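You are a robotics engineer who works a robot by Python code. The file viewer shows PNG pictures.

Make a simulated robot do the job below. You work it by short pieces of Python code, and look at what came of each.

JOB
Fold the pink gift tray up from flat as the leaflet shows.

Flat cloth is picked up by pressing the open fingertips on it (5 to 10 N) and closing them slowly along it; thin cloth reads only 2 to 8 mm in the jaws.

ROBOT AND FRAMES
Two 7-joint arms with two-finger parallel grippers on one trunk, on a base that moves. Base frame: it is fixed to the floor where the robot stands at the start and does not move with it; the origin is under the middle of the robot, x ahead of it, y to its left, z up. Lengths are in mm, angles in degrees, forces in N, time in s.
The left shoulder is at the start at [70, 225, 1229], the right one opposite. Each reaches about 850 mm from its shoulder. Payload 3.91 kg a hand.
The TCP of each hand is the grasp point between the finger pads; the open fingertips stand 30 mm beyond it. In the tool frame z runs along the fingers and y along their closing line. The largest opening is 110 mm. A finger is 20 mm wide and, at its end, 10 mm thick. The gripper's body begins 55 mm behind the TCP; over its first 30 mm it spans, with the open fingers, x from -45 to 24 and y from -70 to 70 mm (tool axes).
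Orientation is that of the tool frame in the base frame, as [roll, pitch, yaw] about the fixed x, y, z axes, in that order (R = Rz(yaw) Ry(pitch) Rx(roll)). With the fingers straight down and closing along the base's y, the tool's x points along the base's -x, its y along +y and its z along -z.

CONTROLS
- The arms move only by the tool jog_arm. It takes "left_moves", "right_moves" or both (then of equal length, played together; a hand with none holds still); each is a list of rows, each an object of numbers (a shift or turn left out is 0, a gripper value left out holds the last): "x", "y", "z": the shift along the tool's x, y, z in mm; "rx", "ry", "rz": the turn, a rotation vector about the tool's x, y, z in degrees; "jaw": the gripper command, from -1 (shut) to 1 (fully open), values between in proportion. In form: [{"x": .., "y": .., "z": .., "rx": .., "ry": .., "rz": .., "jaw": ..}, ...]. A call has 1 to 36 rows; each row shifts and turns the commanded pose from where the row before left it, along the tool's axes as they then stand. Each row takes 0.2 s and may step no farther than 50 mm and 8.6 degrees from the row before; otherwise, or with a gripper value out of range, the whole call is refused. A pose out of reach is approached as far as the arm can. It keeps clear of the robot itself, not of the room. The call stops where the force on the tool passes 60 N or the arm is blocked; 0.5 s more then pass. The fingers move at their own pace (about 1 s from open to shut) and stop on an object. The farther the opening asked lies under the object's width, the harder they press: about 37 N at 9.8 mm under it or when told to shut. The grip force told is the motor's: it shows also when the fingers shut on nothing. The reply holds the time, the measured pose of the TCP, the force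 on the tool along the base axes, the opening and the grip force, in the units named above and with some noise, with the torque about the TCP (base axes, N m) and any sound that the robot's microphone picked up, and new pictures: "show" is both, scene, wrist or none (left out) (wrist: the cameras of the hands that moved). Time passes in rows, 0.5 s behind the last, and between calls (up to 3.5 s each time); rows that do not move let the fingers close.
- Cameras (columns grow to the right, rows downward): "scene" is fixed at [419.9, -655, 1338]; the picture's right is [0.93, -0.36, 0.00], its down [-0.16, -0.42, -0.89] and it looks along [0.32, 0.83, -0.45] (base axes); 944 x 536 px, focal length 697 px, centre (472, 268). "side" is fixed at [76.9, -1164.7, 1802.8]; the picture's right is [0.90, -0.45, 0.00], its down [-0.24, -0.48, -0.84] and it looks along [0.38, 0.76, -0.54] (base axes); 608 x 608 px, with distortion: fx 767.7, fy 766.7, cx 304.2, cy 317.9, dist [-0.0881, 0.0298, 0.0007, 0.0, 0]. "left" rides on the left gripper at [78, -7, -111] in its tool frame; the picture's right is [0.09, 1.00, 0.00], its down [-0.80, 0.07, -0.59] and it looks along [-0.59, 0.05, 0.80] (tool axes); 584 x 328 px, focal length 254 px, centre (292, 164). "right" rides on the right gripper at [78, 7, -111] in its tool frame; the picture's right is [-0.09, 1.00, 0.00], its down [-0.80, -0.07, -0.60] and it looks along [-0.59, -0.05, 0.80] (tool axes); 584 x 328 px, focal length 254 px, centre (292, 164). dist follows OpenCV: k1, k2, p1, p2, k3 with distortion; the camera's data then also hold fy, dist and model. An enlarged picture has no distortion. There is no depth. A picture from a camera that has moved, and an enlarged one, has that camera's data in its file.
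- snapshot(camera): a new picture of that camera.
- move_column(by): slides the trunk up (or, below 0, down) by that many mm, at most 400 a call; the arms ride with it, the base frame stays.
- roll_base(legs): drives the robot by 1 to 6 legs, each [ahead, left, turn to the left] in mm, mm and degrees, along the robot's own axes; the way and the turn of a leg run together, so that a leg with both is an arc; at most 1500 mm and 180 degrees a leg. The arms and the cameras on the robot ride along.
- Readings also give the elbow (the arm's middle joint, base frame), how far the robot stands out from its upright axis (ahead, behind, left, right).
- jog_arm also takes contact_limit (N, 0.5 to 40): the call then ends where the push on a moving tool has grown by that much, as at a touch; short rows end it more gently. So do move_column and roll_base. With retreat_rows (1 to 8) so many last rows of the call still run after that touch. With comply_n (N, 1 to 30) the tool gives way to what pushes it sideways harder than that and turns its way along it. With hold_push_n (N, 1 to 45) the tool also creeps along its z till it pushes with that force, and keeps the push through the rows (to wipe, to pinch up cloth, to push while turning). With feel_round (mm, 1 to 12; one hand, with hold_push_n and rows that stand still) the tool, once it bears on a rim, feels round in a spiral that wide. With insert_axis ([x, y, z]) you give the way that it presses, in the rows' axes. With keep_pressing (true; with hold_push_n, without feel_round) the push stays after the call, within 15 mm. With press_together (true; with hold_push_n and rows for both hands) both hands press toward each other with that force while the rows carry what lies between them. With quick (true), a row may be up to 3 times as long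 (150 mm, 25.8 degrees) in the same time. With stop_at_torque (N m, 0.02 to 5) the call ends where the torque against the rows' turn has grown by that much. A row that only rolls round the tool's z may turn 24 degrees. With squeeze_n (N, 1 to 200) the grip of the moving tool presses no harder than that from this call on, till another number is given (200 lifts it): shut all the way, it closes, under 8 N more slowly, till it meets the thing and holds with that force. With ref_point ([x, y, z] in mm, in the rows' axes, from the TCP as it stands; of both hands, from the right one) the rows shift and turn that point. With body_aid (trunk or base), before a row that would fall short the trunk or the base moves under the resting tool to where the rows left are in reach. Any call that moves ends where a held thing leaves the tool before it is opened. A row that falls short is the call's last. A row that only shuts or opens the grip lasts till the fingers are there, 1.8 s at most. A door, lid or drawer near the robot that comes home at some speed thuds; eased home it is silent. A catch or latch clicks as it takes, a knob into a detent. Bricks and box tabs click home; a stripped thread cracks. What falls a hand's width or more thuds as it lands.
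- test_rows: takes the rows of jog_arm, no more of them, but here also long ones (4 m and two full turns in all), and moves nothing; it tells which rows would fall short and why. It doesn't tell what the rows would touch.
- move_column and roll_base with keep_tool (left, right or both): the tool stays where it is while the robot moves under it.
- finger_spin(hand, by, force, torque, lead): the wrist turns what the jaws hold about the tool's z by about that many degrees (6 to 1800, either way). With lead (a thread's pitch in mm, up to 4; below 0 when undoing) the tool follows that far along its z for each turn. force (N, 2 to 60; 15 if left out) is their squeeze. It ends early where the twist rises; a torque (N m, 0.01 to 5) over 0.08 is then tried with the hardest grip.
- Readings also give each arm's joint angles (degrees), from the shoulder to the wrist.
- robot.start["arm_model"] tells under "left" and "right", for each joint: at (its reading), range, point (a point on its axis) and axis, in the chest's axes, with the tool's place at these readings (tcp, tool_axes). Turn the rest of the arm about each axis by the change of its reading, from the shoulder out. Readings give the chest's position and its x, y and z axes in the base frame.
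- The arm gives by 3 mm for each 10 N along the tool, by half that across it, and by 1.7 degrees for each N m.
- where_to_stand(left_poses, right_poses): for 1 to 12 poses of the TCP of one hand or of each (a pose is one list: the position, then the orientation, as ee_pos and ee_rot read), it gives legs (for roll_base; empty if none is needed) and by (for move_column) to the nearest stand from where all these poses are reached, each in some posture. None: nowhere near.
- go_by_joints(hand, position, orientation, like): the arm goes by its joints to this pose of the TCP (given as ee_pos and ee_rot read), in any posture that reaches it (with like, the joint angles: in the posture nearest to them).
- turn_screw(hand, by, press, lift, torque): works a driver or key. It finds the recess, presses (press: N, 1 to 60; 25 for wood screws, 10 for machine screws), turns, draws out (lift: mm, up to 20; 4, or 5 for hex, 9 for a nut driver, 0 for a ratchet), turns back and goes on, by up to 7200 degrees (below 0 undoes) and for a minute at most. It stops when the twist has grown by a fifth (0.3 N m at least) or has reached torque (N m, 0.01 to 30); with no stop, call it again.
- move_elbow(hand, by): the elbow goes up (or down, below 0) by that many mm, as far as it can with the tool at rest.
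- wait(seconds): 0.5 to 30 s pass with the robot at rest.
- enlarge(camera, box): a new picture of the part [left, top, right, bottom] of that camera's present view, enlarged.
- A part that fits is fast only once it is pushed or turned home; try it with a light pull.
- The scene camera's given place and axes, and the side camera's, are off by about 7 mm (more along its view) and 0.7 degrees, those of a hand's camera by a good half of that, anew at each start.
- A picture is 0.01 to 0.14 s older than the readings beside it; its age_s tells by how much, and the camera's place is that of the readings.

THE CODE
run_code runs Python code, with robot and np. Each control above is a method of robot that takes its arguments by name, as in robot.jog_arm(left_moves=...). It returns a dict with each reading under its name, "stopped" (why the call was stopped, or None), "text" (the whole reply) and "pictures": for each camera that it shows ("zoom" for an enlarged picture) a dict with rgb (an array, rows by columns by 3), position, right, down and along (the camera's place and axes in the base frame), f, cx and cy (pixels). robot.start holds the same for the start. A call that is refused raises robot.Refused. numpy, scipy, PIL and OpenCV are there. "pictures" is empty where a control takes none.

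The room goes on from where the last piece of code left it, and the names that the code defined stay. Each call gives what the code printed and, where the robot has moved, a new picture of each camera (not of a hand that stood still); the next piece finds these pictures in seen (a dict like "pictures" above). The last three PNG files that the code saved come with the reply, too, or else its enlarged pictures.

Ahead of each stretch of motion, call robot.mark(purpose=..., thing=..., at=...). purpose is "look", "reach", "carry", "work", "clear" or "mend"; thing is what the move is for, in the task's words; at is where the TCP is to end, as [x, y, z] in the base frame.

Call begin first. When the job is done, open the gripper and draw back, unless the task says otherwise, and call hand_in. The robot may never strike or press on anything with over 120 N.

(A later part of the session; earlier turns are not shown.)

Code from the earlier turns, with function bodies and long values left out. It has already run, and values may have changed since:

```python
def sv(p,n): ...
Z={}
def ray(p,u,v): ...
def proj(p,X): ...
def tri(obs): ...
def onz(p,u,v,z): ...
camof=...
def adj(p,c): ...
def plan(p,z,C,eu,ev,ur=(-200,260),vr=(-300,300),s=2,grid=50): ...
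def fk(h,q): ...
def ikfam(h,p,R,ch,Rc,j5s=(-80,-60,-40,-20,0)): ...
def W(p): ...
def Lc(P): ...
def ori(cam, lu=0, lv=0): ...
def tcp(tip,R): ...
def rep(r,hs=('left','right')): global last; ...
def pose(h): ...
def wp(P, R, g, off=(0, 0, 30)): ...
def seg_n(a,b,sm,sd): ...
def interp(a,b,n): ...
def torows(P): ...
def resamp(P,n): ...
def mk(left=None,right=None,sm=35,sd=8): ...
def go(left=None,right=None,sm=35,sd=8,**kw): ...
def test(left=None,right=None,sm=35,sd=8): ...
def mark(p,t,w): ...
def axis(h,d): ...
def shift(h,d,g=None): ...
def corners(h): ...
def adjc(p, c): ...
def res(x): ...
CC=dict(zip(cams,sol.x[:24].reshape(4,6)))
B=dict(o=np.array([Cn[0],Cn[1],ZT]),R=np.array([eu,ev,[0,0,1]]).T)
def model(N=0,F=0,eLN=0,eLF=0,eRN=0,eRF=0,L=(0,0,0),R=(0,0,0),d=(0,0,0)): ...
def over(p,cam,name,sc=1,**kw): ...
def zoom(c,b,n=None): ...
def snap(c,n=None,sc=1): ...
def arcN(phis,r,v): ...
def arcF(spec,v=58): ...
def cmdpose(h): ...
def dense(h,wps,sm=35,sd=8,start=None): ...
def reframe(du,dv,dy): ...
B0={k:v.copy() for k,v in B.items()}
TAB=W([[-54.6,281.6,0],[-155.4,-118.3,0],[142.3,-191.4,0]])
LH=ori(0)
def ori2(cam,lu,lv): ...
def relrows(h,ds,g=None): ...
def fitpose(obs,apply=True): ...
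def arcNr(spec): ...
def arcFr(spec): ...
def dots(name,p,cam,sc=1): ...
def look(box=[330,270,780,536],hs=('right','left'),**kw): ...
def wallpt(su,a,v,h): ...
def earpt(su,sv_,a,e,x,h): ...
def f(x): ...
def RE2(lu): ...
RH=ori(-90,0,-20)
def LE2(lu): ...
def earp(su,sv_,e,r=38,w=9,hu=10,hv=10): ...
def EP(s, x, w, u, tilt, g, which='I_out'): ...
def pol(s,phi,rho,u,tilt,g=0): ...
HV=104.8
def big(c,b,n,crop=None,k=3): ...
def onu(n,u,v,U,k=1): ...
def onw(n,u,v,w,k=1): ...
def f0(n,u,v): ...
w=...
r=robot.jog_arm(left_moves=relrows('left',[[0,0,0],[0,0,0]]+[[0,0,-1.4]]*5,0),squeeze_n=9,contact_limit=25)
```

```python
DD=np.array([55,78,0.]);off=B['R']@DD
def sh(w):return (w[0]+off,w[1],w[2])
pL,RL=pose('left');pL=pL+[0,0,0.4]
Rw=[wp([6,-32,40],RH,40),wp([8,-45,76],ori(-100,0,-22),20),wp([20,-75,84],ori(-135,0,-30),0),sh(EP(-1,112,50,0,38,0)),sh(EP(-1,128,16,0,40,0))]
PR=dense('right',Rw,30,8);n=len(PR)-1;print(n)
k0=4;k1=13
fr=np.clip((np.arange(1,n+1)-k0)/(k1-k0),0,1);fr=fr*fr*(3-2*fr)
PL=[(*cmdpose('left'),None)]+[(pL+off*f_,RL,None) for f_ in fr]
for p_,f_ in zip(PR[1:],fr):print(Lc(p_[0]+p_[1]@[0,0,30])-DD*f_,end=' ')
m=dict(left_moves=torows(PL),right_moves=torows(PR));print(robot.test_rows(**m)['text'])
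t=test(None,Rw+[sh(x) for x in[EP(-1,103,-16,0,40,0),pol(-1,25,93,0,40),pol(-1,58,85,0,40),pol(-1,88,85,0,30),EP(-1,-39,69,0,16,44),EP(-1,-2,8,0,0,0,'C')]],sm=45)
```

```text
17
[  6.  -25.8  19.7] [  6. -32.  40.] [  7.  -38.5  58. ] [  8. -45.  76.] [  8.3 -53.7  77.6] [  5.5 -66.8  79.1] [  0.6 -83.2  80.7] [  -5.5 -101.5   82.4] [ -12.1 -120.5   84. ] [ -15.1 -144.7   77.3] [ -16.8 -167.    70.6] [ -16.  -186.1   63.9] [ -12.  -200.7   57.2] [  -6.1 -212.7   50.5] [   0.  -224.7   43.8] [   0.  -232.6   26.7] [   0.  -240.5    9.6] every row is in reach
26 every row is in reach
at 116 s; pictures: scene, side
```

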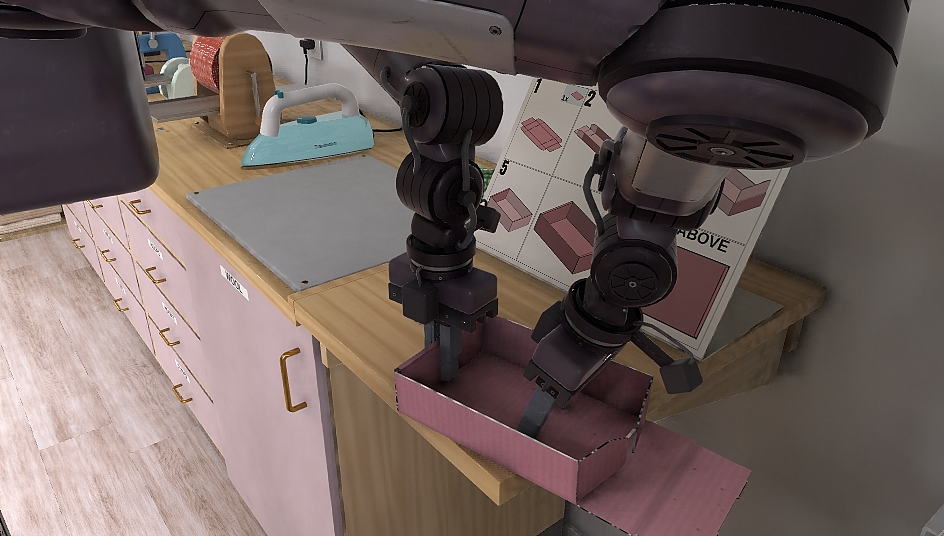

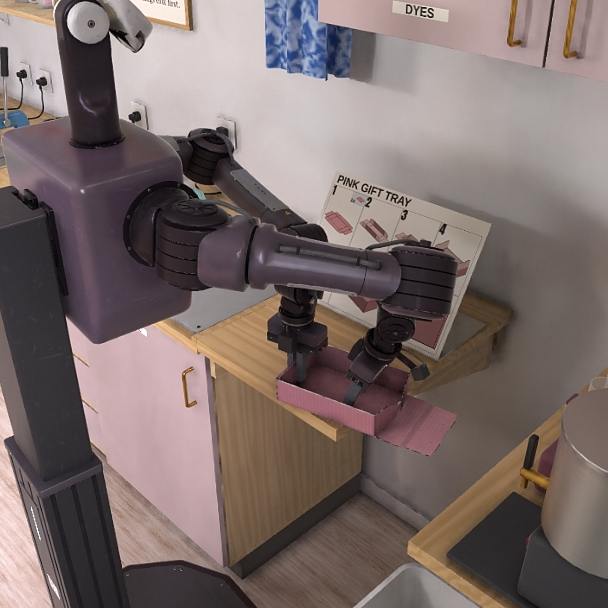

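```python
mark('carry','slide the tray back onto the shelf',PL[-1])
r=robot.jog_arm(**m);reframe(DD[0],DD[1],0);rep(r);print(Lc(TAB))
look(box=[380,240,780,470],N=86,F=86,eLN=90,eRN=78,eRF=75,eLF=90,L=(90,90,90))
```

```text
t 120.6 stopped: None {"left joints allow a turn about the tool's z of": [200.0, -170.0], "right joints allow a turn about the tool's z of": [110.0, -290.0]}
  left tip [  1.3 106.    6.9] F [ 0.2  0.2 -0.1] g 6.3 9.1 q [  80.   18. -110.   96.  -68.  -12.    6.] el [ 527.  284. 1284.]
  right tip [  -0.3 -242.2    7.8] F [ 0.2 -0.6  0. ] g 0.0 28.7 q [  74.   32. -117.   34.  -67.   59.   75.] el [ 629. -381. 1258.]
[[ -44.8  285.     0. ]
 [-144.9 -115.1    0. ]
 [ 152.9 -187.7    0. ]]
at 121 s; pictures: scene, right, left, side, os.png, or.png, ol.png
```

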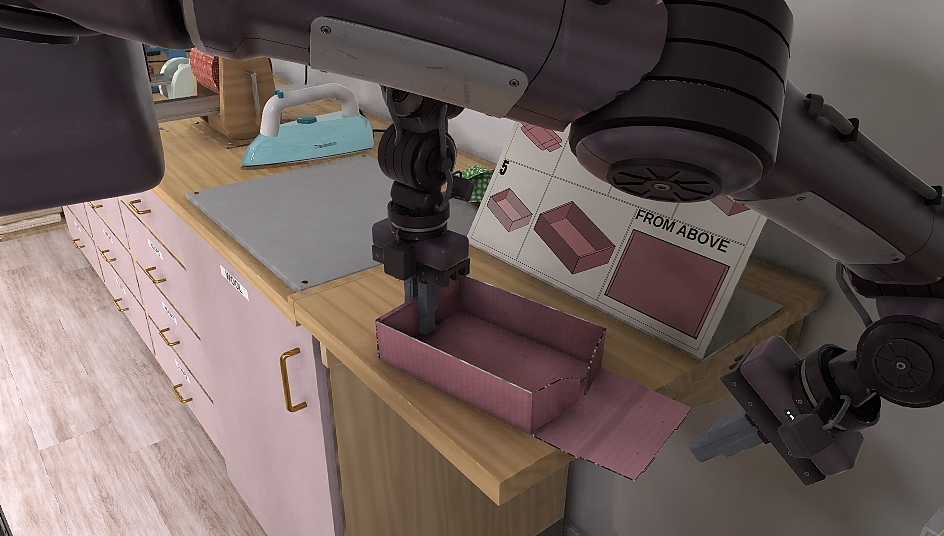

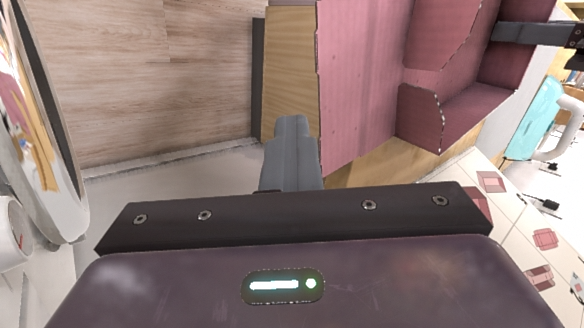

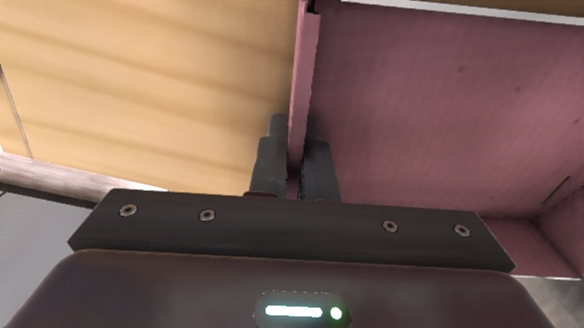

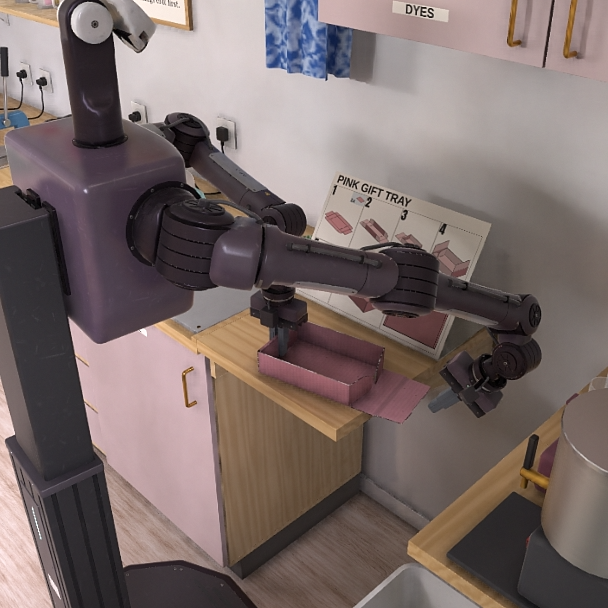

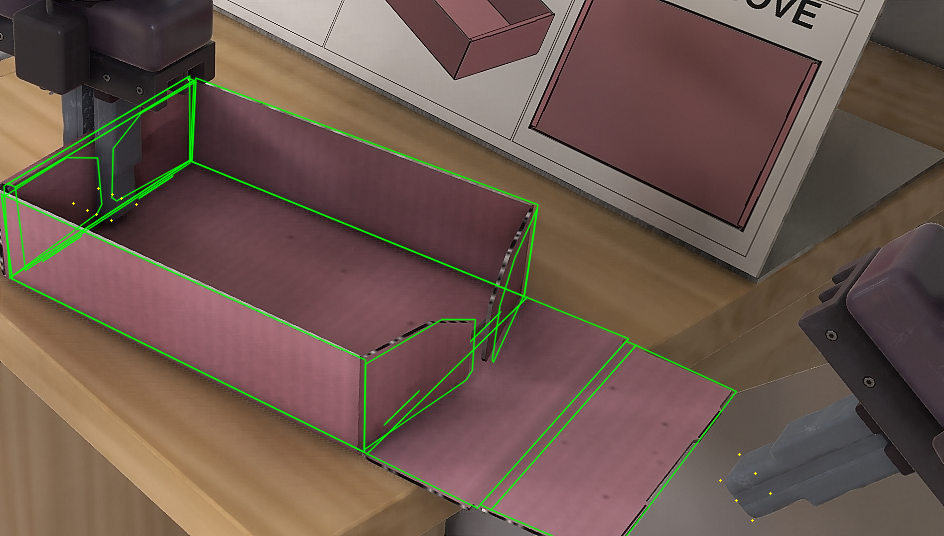

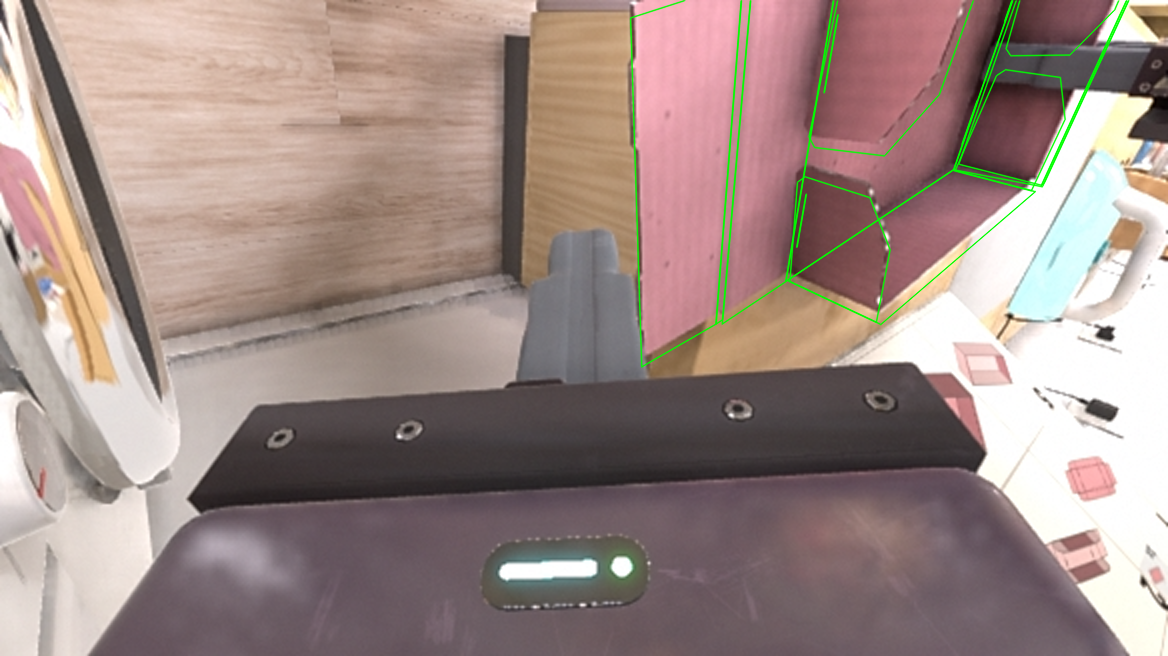

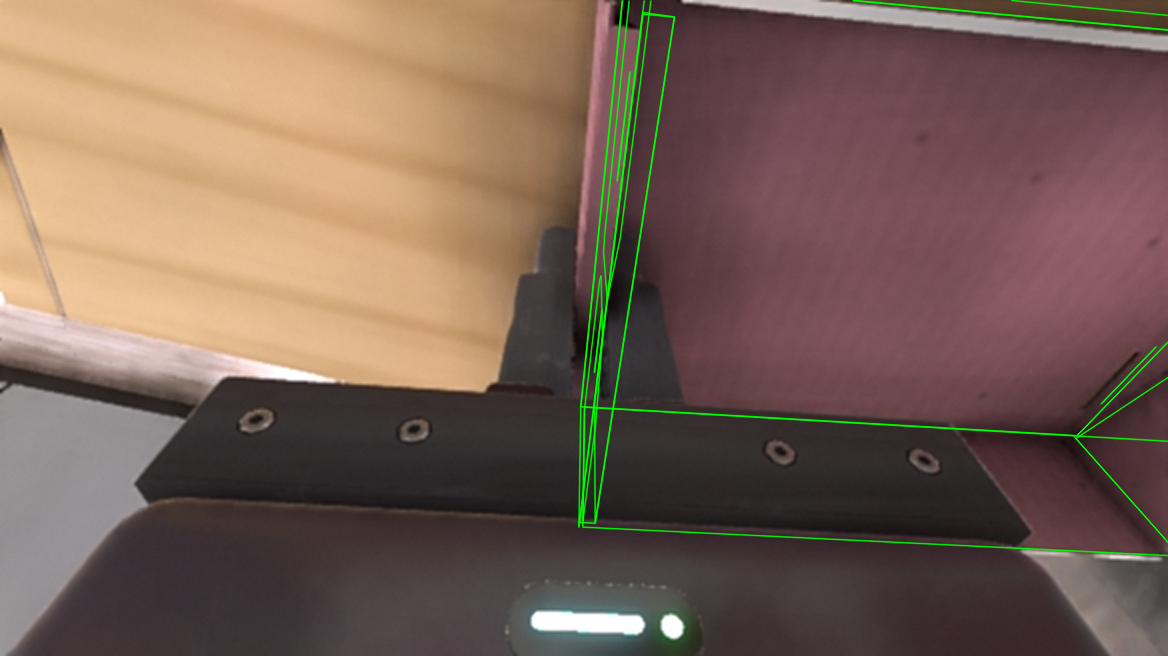

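```python
mark('reach','hold the tray floor down',wp([0,44,2],LH,40))
w=[wp([1.3,106,5.7],LH,40)]*3+[wp([1,106,30],LH,40),wp([1,103,62],LH,40),wp([1,82,68],LH,40),wp([0,56,62],LH,40),wp([0,45,36],LH,40),wp([0,44,14],LH,40),wp([0,44,5],LH,40)]
r=go(w,sm=34,squeeze_n=200)
r=robot.jog_arm(left_moves=[{}]*4,hold_push_n=16,insert_axis=axis('left',[0,0,-1]),keep_pressing=True);rep(r)
zoom('scene',[360,250,720,490],'d1');snap('left','d3',2);snap('right','d2',2)
```

```text
t 123.2 stopped: None {"left joints allow a turn about the tool's z of": [200.0, -170.0]}
  left tip [-0.6 45.   5.5] F [-0.2 -0.1  0.4] g 40.3 0.0 q [  80.    6. -111.   84.  -67.   -7.    7.] el [ 547.  226. 1284.]
  right tip [  -0.1 -242.3    7.9] F [ 0.2  1.1 -0.1] g 0.0 28.8 q [  74.   32. -117.   34.  -67.   59.   75.] el [ 632. -376. 1260.]
t 124.2 stopped: None {'left_mean force': [-1.09, 1.67, 12.13], 'left_still pressing with': 16, 'right_mean force': [-0.04, -0.04, -0.37], "left joints allow a turn about the tool's z of": [200.0, -170.0]}
  left tip [-1.  45.3  2.4] F [-2.   1.6 17.2] g 40.0 0.1 q [  80.    6. -111.   83.  -67.   -7.    7.] el [ 549.  227. 1284.]
  right tip [  -1.1 -241.6    7.9] F [ 1.1  0.3 -1.1] g 0.0 28.9 q [  74.   32. -118.   34.  -66.   60.   75.] el [ 631. -376. 1263.]
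at 124 s; pictures: scene, left, side, d1.png, d3.png, d2.png
```

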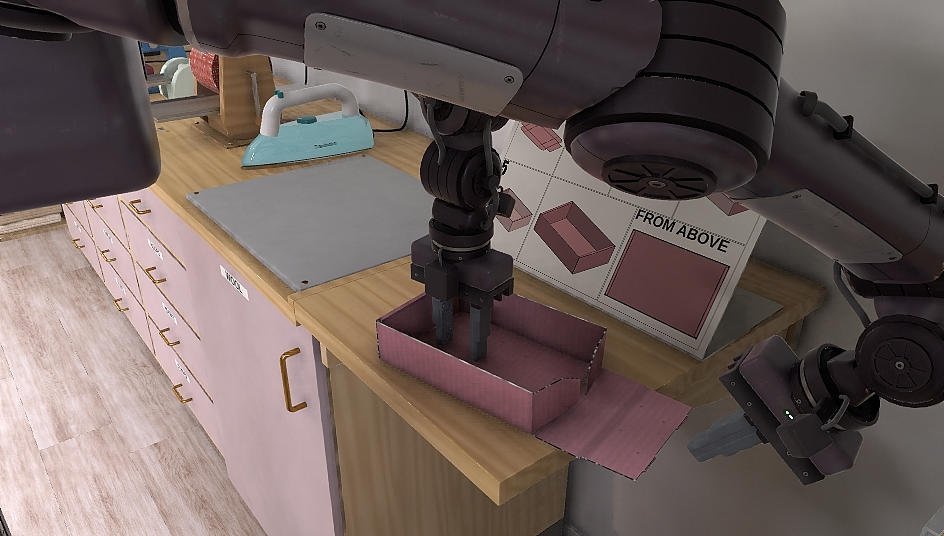

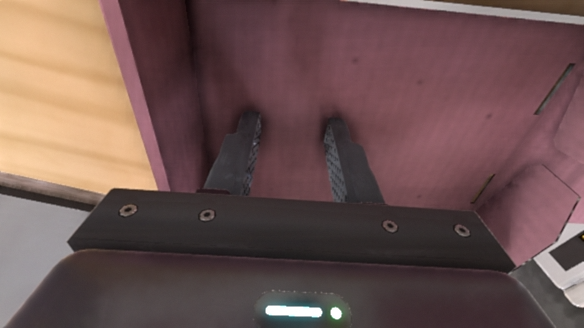

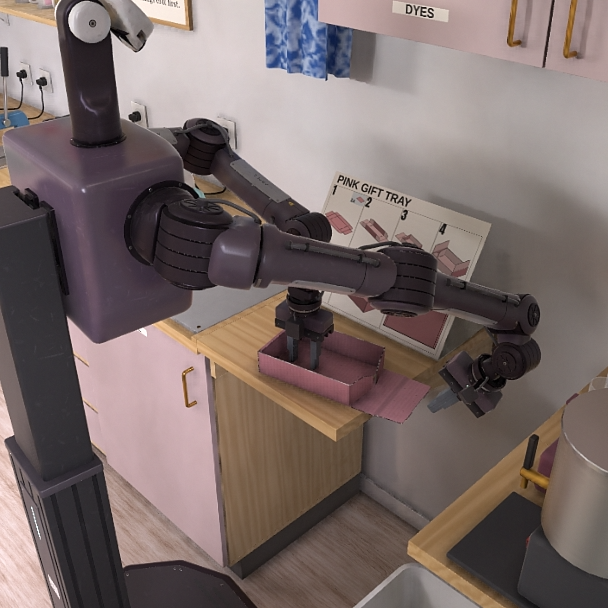

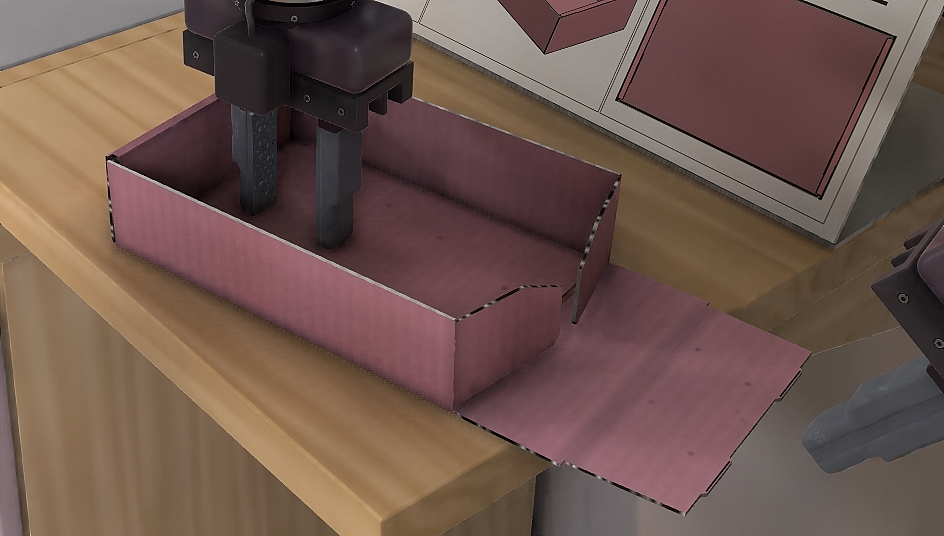

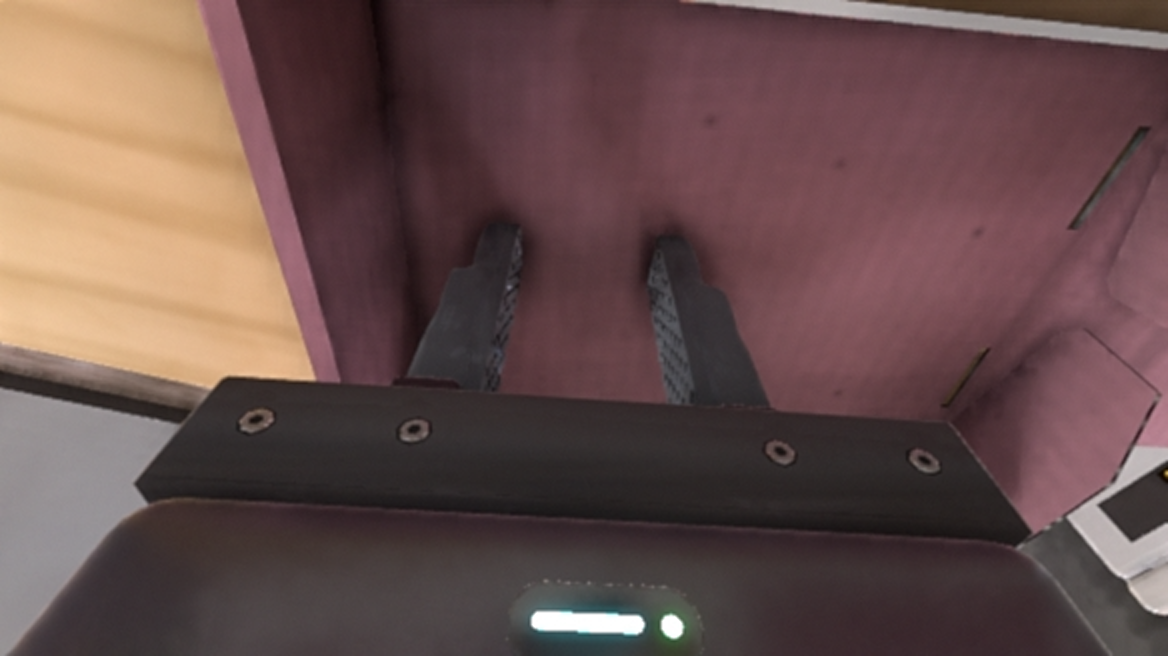

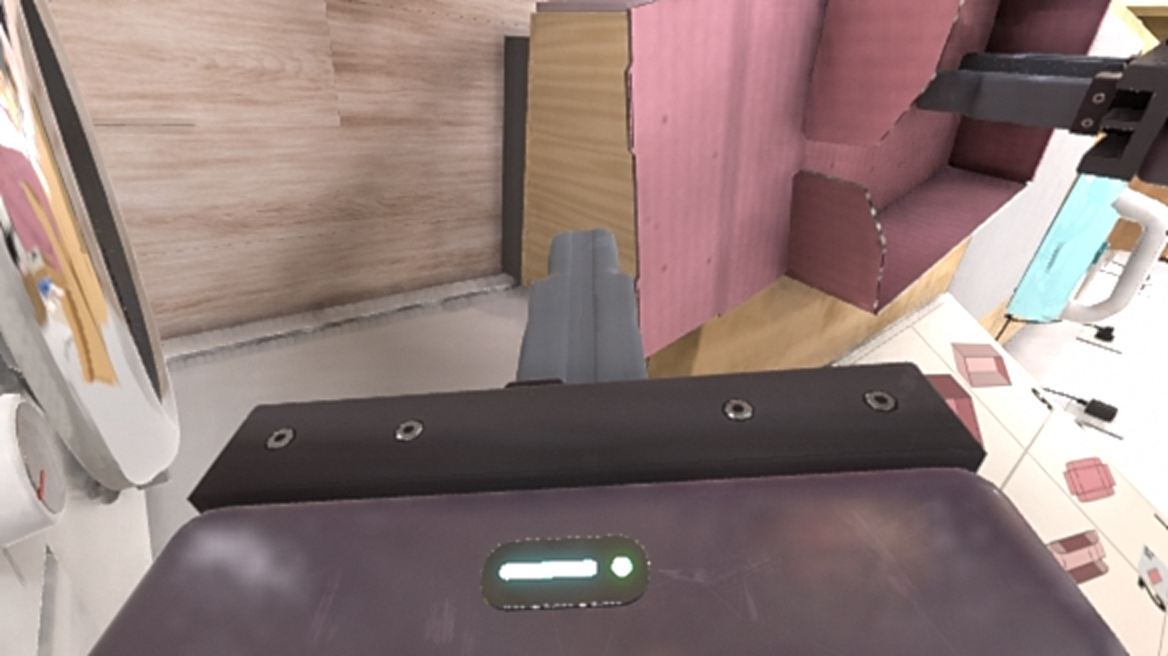

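```python
fitpose([('innRF','d1',811,353),('innRN','d1',685,512),('floorRN','d1',455,410),('floorRF','d1',609,264),([71.6,-157.6,1.6],'d1',710,303),('slotRF','d3',555,89),('slotRN','d3',483,188.5)])
HV=104.6
w1=[EP(-1,104,-15,0,40,0)]+[pol(-1,a,rr,0,40) for a,rr in((0,97),(12,95),(25,93),(36,91),(47,89),(58,87))]+[pol(-1,68,87,0,37,12),pol(-1,78,88,0,33,26),pol(-1,87,89,0,30,38),pol(-1,94,90,0,27,44),EP(-1,-14,90,0,25,44),EP(-1,-21,88,0,23,44)]
t=test(None,w1,sm=18)
if 'every row' in t['text']:
    mark('work','raise the right end wall',w1[-1]);r=go(None,w1,sm=18)
    look(box=[440,250,740,470],N=86,F=86,eLN=90,eRN=100,eRF=100,eLF=90,L=(90,90,90),R=(90,16,16))
```

```text
fit [-1.8  1.1 -0.2] [-1.7  0.3 -0.4  2.6 -1.7  2.1  0.8 -2.6 -3.4 -1.3  3.7 -0.9  3.4 -0.5]
17 every row is in reach
t 128.0 stopped: None {'left_still pressing with': 16, "right joints allow a turn about the tool's z of": [60.0, -300.0]}
  left tip [ 0.6 44.1  2.4] F [-1.5  1.8 16.5] g 40.0 0.1 q [  80.    6. -111.   83.  -67.   -7.    7.] el [ 547.  224. 1284.]
  right tip [  -3.7 -112.    75. ] F [-0.5 -1.9 -0.2] g 43.8 0.0 q [ 75.  48. -90.  89. -70.  12. 111.] el [ 598. -455. 1287.]
at 128 s; pictures: scene, right, side, os.png, or.png, ol.png
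```

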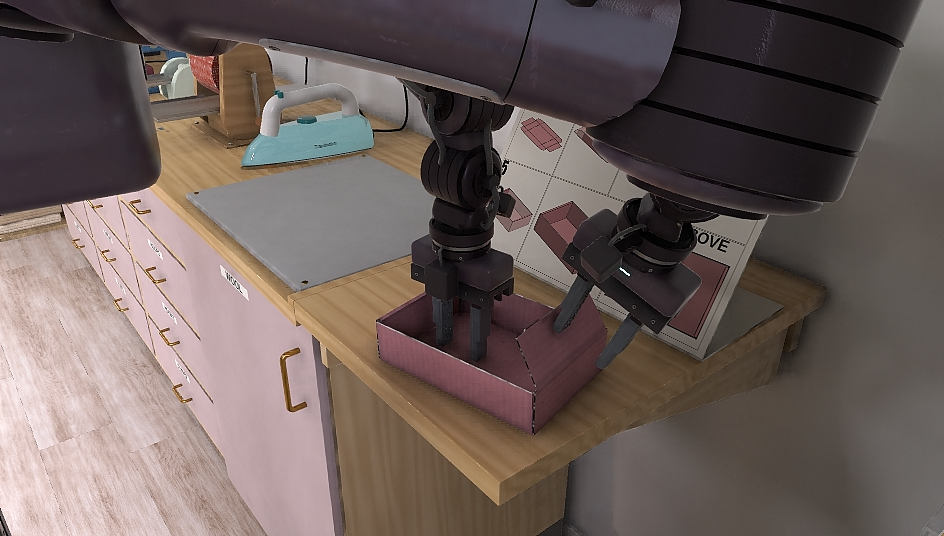

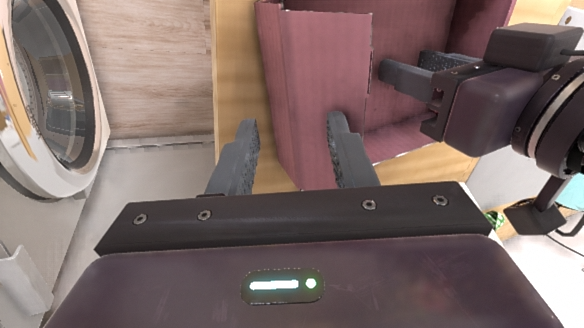

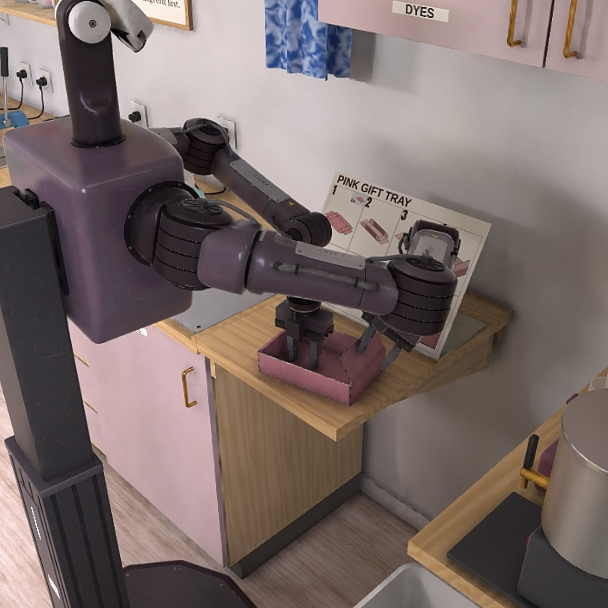

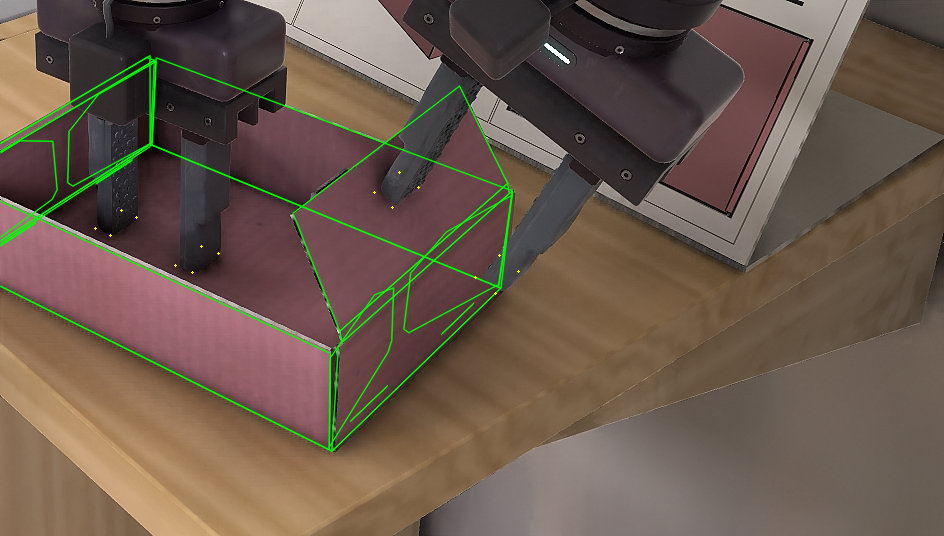

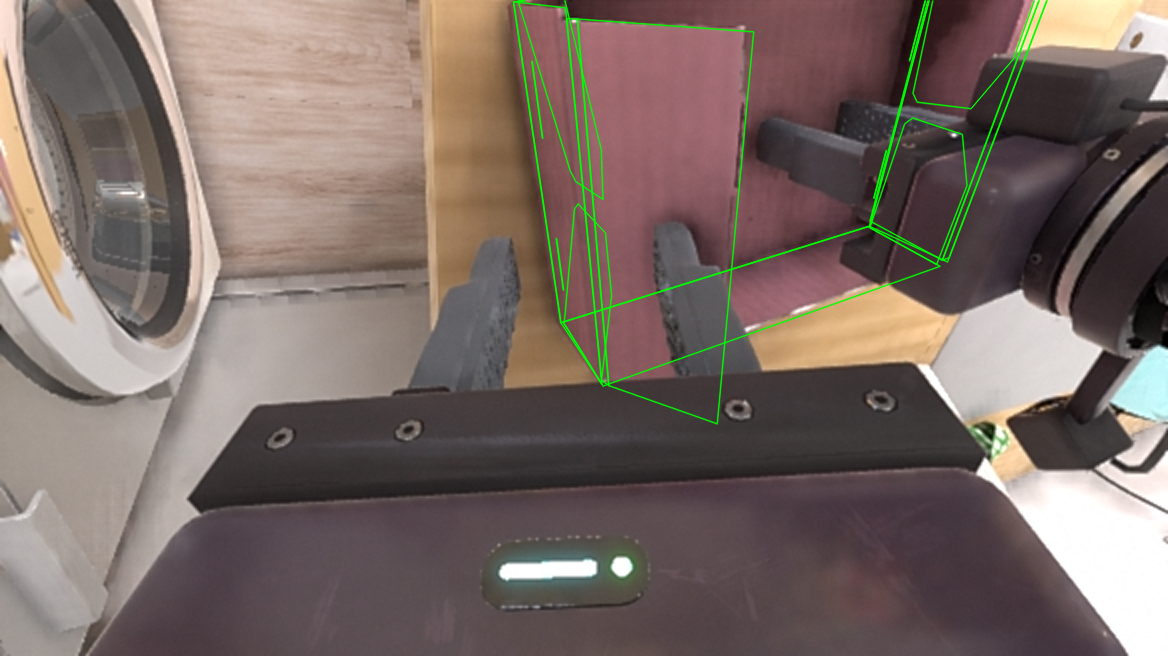

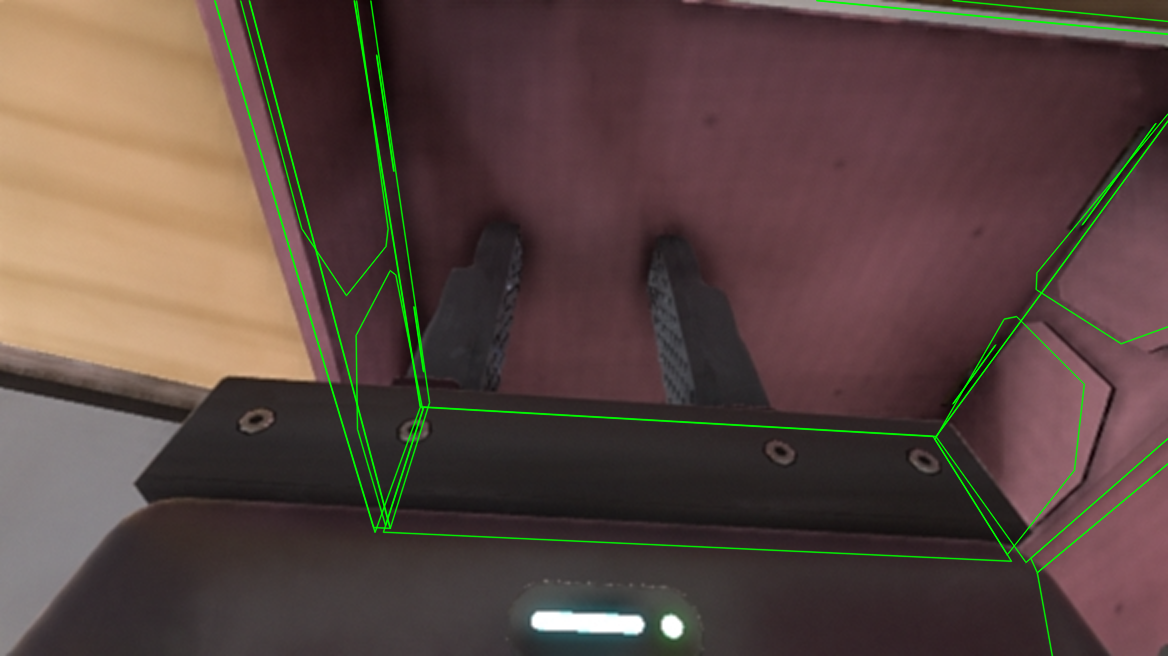

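```python
w2=[EP(-1,-28,84,0,21,44),EP(-1,-33,78,0,19,44),EP(-1,-36,70,0,16,44),EP(-1,-37,62,0,13,44),EP(-1,-27,52,0,10,41,'I'),EP(-1,-27,43,0,8,38,'I'),EP(-1,-27,34,0,5,35,'I')]
w3=[EP(-1,-26,26,0,3,31,'I'),EP(-1,-24,18,0,1,28,'I'),EP(-1,-22,12,0,0,25,'I'),EP(-1,-20,7.5,0,0,22,'I')]
t=test(None,w2+w3)
mark('work','roll the right inner wall over the ears',w3[-1]);r=go(None,w2,sm=14)
print(Lc(corners('right'))[::2]+[0,HV,0])
if not r['stopped'] and np.linalg.norm(r['right_force'])<8:
    r=go(None,w3,sm=14,contact_limit=12);print(Lc(corners('right'))[::2]+[0,HV,0])
look(box=[440,280,700,460],N=86,F=86,eLN=90,eRN=90,eRF=90,eLF=90,L=(90,90,90),R=(90,88,74))
```

```text
11 every row is in reach
t 129.8 stopped: None {'left_still pressing with': 16, "right joints allow a turn about the tool's z of": [50.0, -310.0]}
  left tip [ 0.7 44.   2.4] F [-1.1  2.3 15.3] g 40.5 0.0 q [  80.    6. -111.   83.  -67.   -7.    7.] el [ 548.  226. 1284.]
  right tip [  1.4 -97.1  34.5] F [ 0.8 -0.2  1.2] g 35.3 0.3 q [ 76.  38. -97.  91. -72.  -7. 122.] el [ 626. -405. 1280.]
[[ 11.6 -20.   32.1]
 [ 11.6 -10.   32.9]
 [ 11.3  25.2  36. ]
 [ 11.2  35.1  36.9]]
t 131.4 stopped: None {'left_still pressing with': 16, "right joints allow a turn about the tool's z of": [50.0, -310.0]}
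  left tip [ 0.7 44.   2.4] F [-2.1  3.1 16.5] g 40.5 0.1 q [  80.    6. -111.   83.  -67.   -7.    7.] el [ 547.  224. 1285.]
  right tip [ -1.  -94.6   6.3] F [-0.3 -0.7  2.2] g 22.5 1.8 q [  74.   34. -100.   89.  -71.  -13.  124.] el [ 629. -387. 1270.]
[[  8.9 -11.3   6.3]
 [  9.   -1.3   6.3]
 [  9.1  21.2   6.3]
 [  9.1  31.2   6.3]]
at 131 s; pictures: scene, right, side, os.png, or.png, ol.png
```

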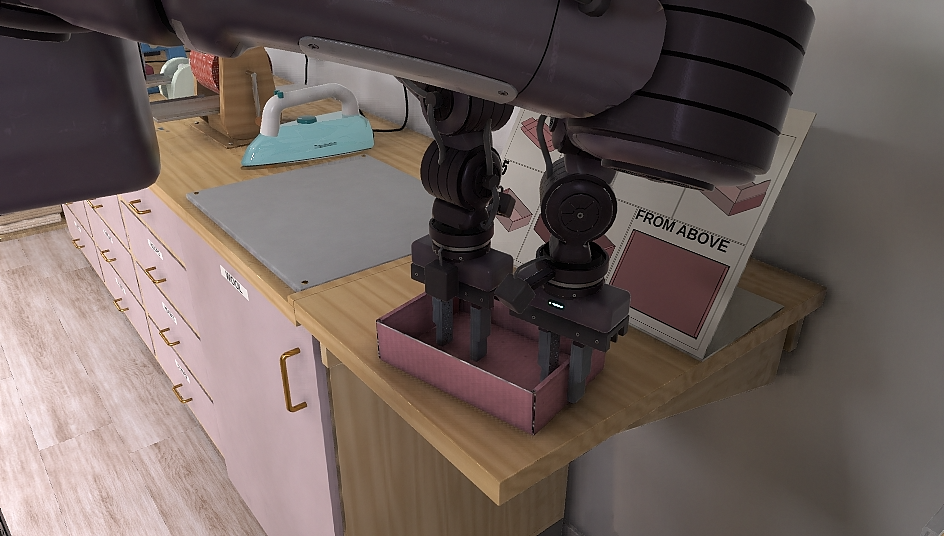

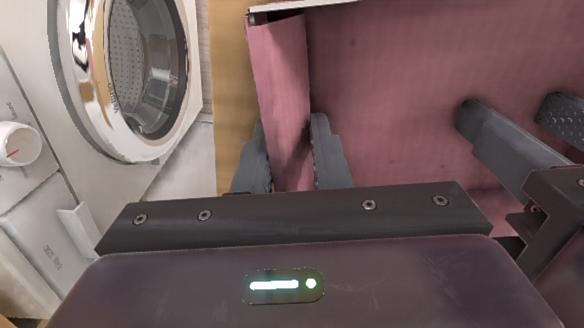

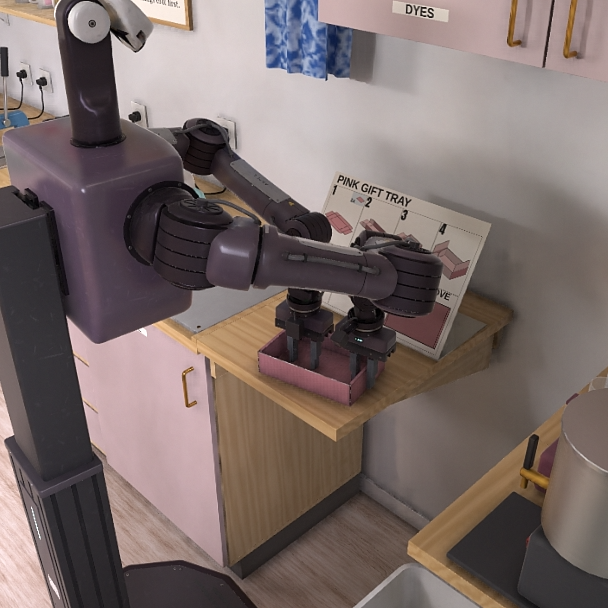

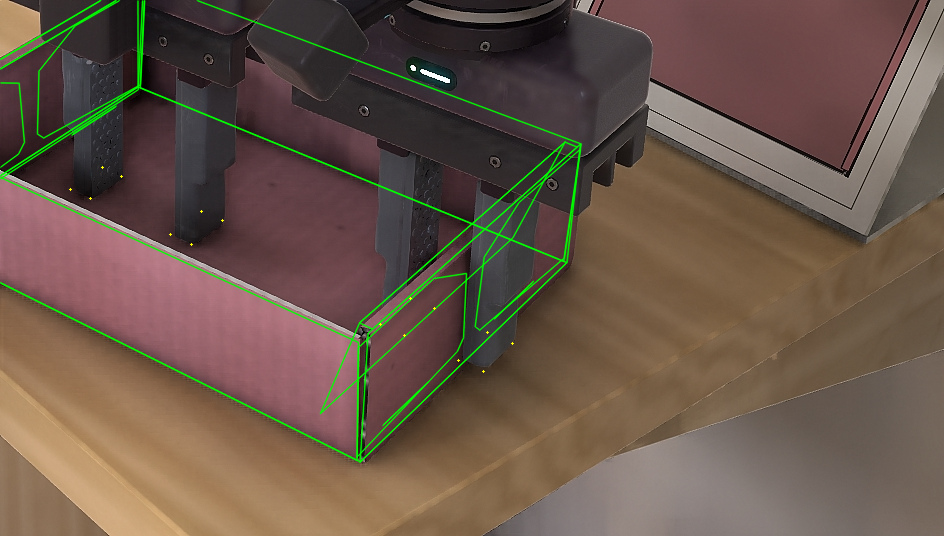

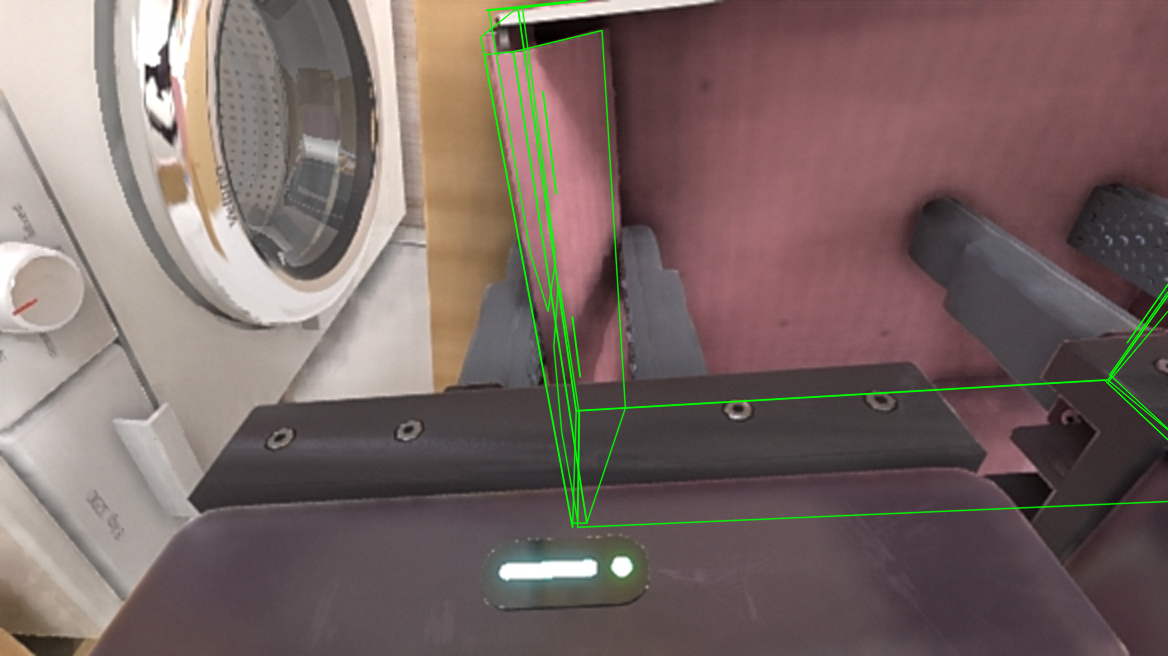

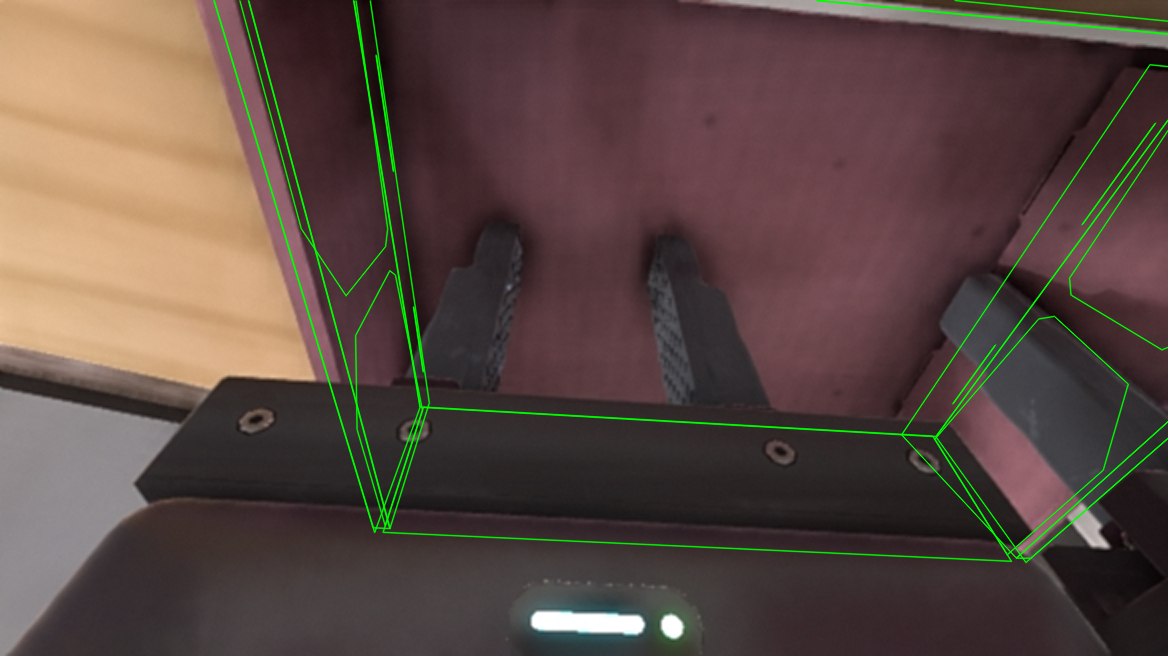

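```python
w=[EP(-1,-8,7,0,0.5,16,'C'),EP(-1,-7,7.2,0,1,12,'C'),EP(-1,-5.5,7.5,0,1.5,12,'C'),EP(-1,-4.5,8,0,1.5,0,'C'),EP(-1,-3.2,8,0,1,0,'C'),EP(-1,-2.2,8,0,0,0,'C'),EP(-1,-2,8,0,0,0,'C'),EP(-1,-2,8,0,0,0,'C')]
mark('work','press the right inner wall home into its slots',EP(-1,-2,5,0,0,0,'C'))
r=go(None,w,squeeze_n=25);print(Lc(corners('right'))[::2]+[0,HV,0])
if r['right_gripper_width']<7.2:
    r=robot.jog_arm(right_moves=relrows('right',[[0,0,0],[0,0,0]]+[[0,0,-1.4]]*5,0),squeeze_n=9,contact_limit=25);rep(r)
big('left',[424,10,584,220],'h1',k=2);big('scene',[490,320,630,445],'h3',k=1.2)
```

```text
t 133.1 stopped: None {'left_still pressing with': 16, "right joints allow a turn about the tool's z of": [50.0, -310.0]}
  left tip [ 0.9 44.3  2.4] F [-0.3  2.  16.4] g 40.3 0.0 q [  80.    6. -111.   83.  -67.   -7.    7.] el [ 548.  226. 1284.]
  right tip [  -0.6 -103.7    6.3] F [-0.8 -1.7 -1.8] g 6.4 21.3 q [ 74.  35. -99.  88. -71. -12. 123.] el [ 629. -386. 1267.]
[[  9.4 -12.3   6.2]
 [  9.4  -2.3   6.2]
 [  9.4   4.1   6.2]
 [  9.4  14.1   6.2]]
t 134.8 stopped: None {'left_still pressing with': 16, "right joints allow a turn about the tool's z of": [50.0, -310.0], 'heard': 'click, click'}
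  left tip [ 0.9 44.2  2.4] F [-0.6  1.1 14.9] g 40.3 0.1 q [  80.    6. -111.   82.  -67.   -7.    6.] el [ 550.  225. 1284.]
  right tip [  -0.  -103.4    7.4] F [-2.  -1.2 12.3] g 6.9 9.9 q [ 74.  34. -99.  88. -71. -13. 123.] el [ 626. -391. 1268.]
at 135 s; pictures: scene, right, side, h1.png, h3.png
```

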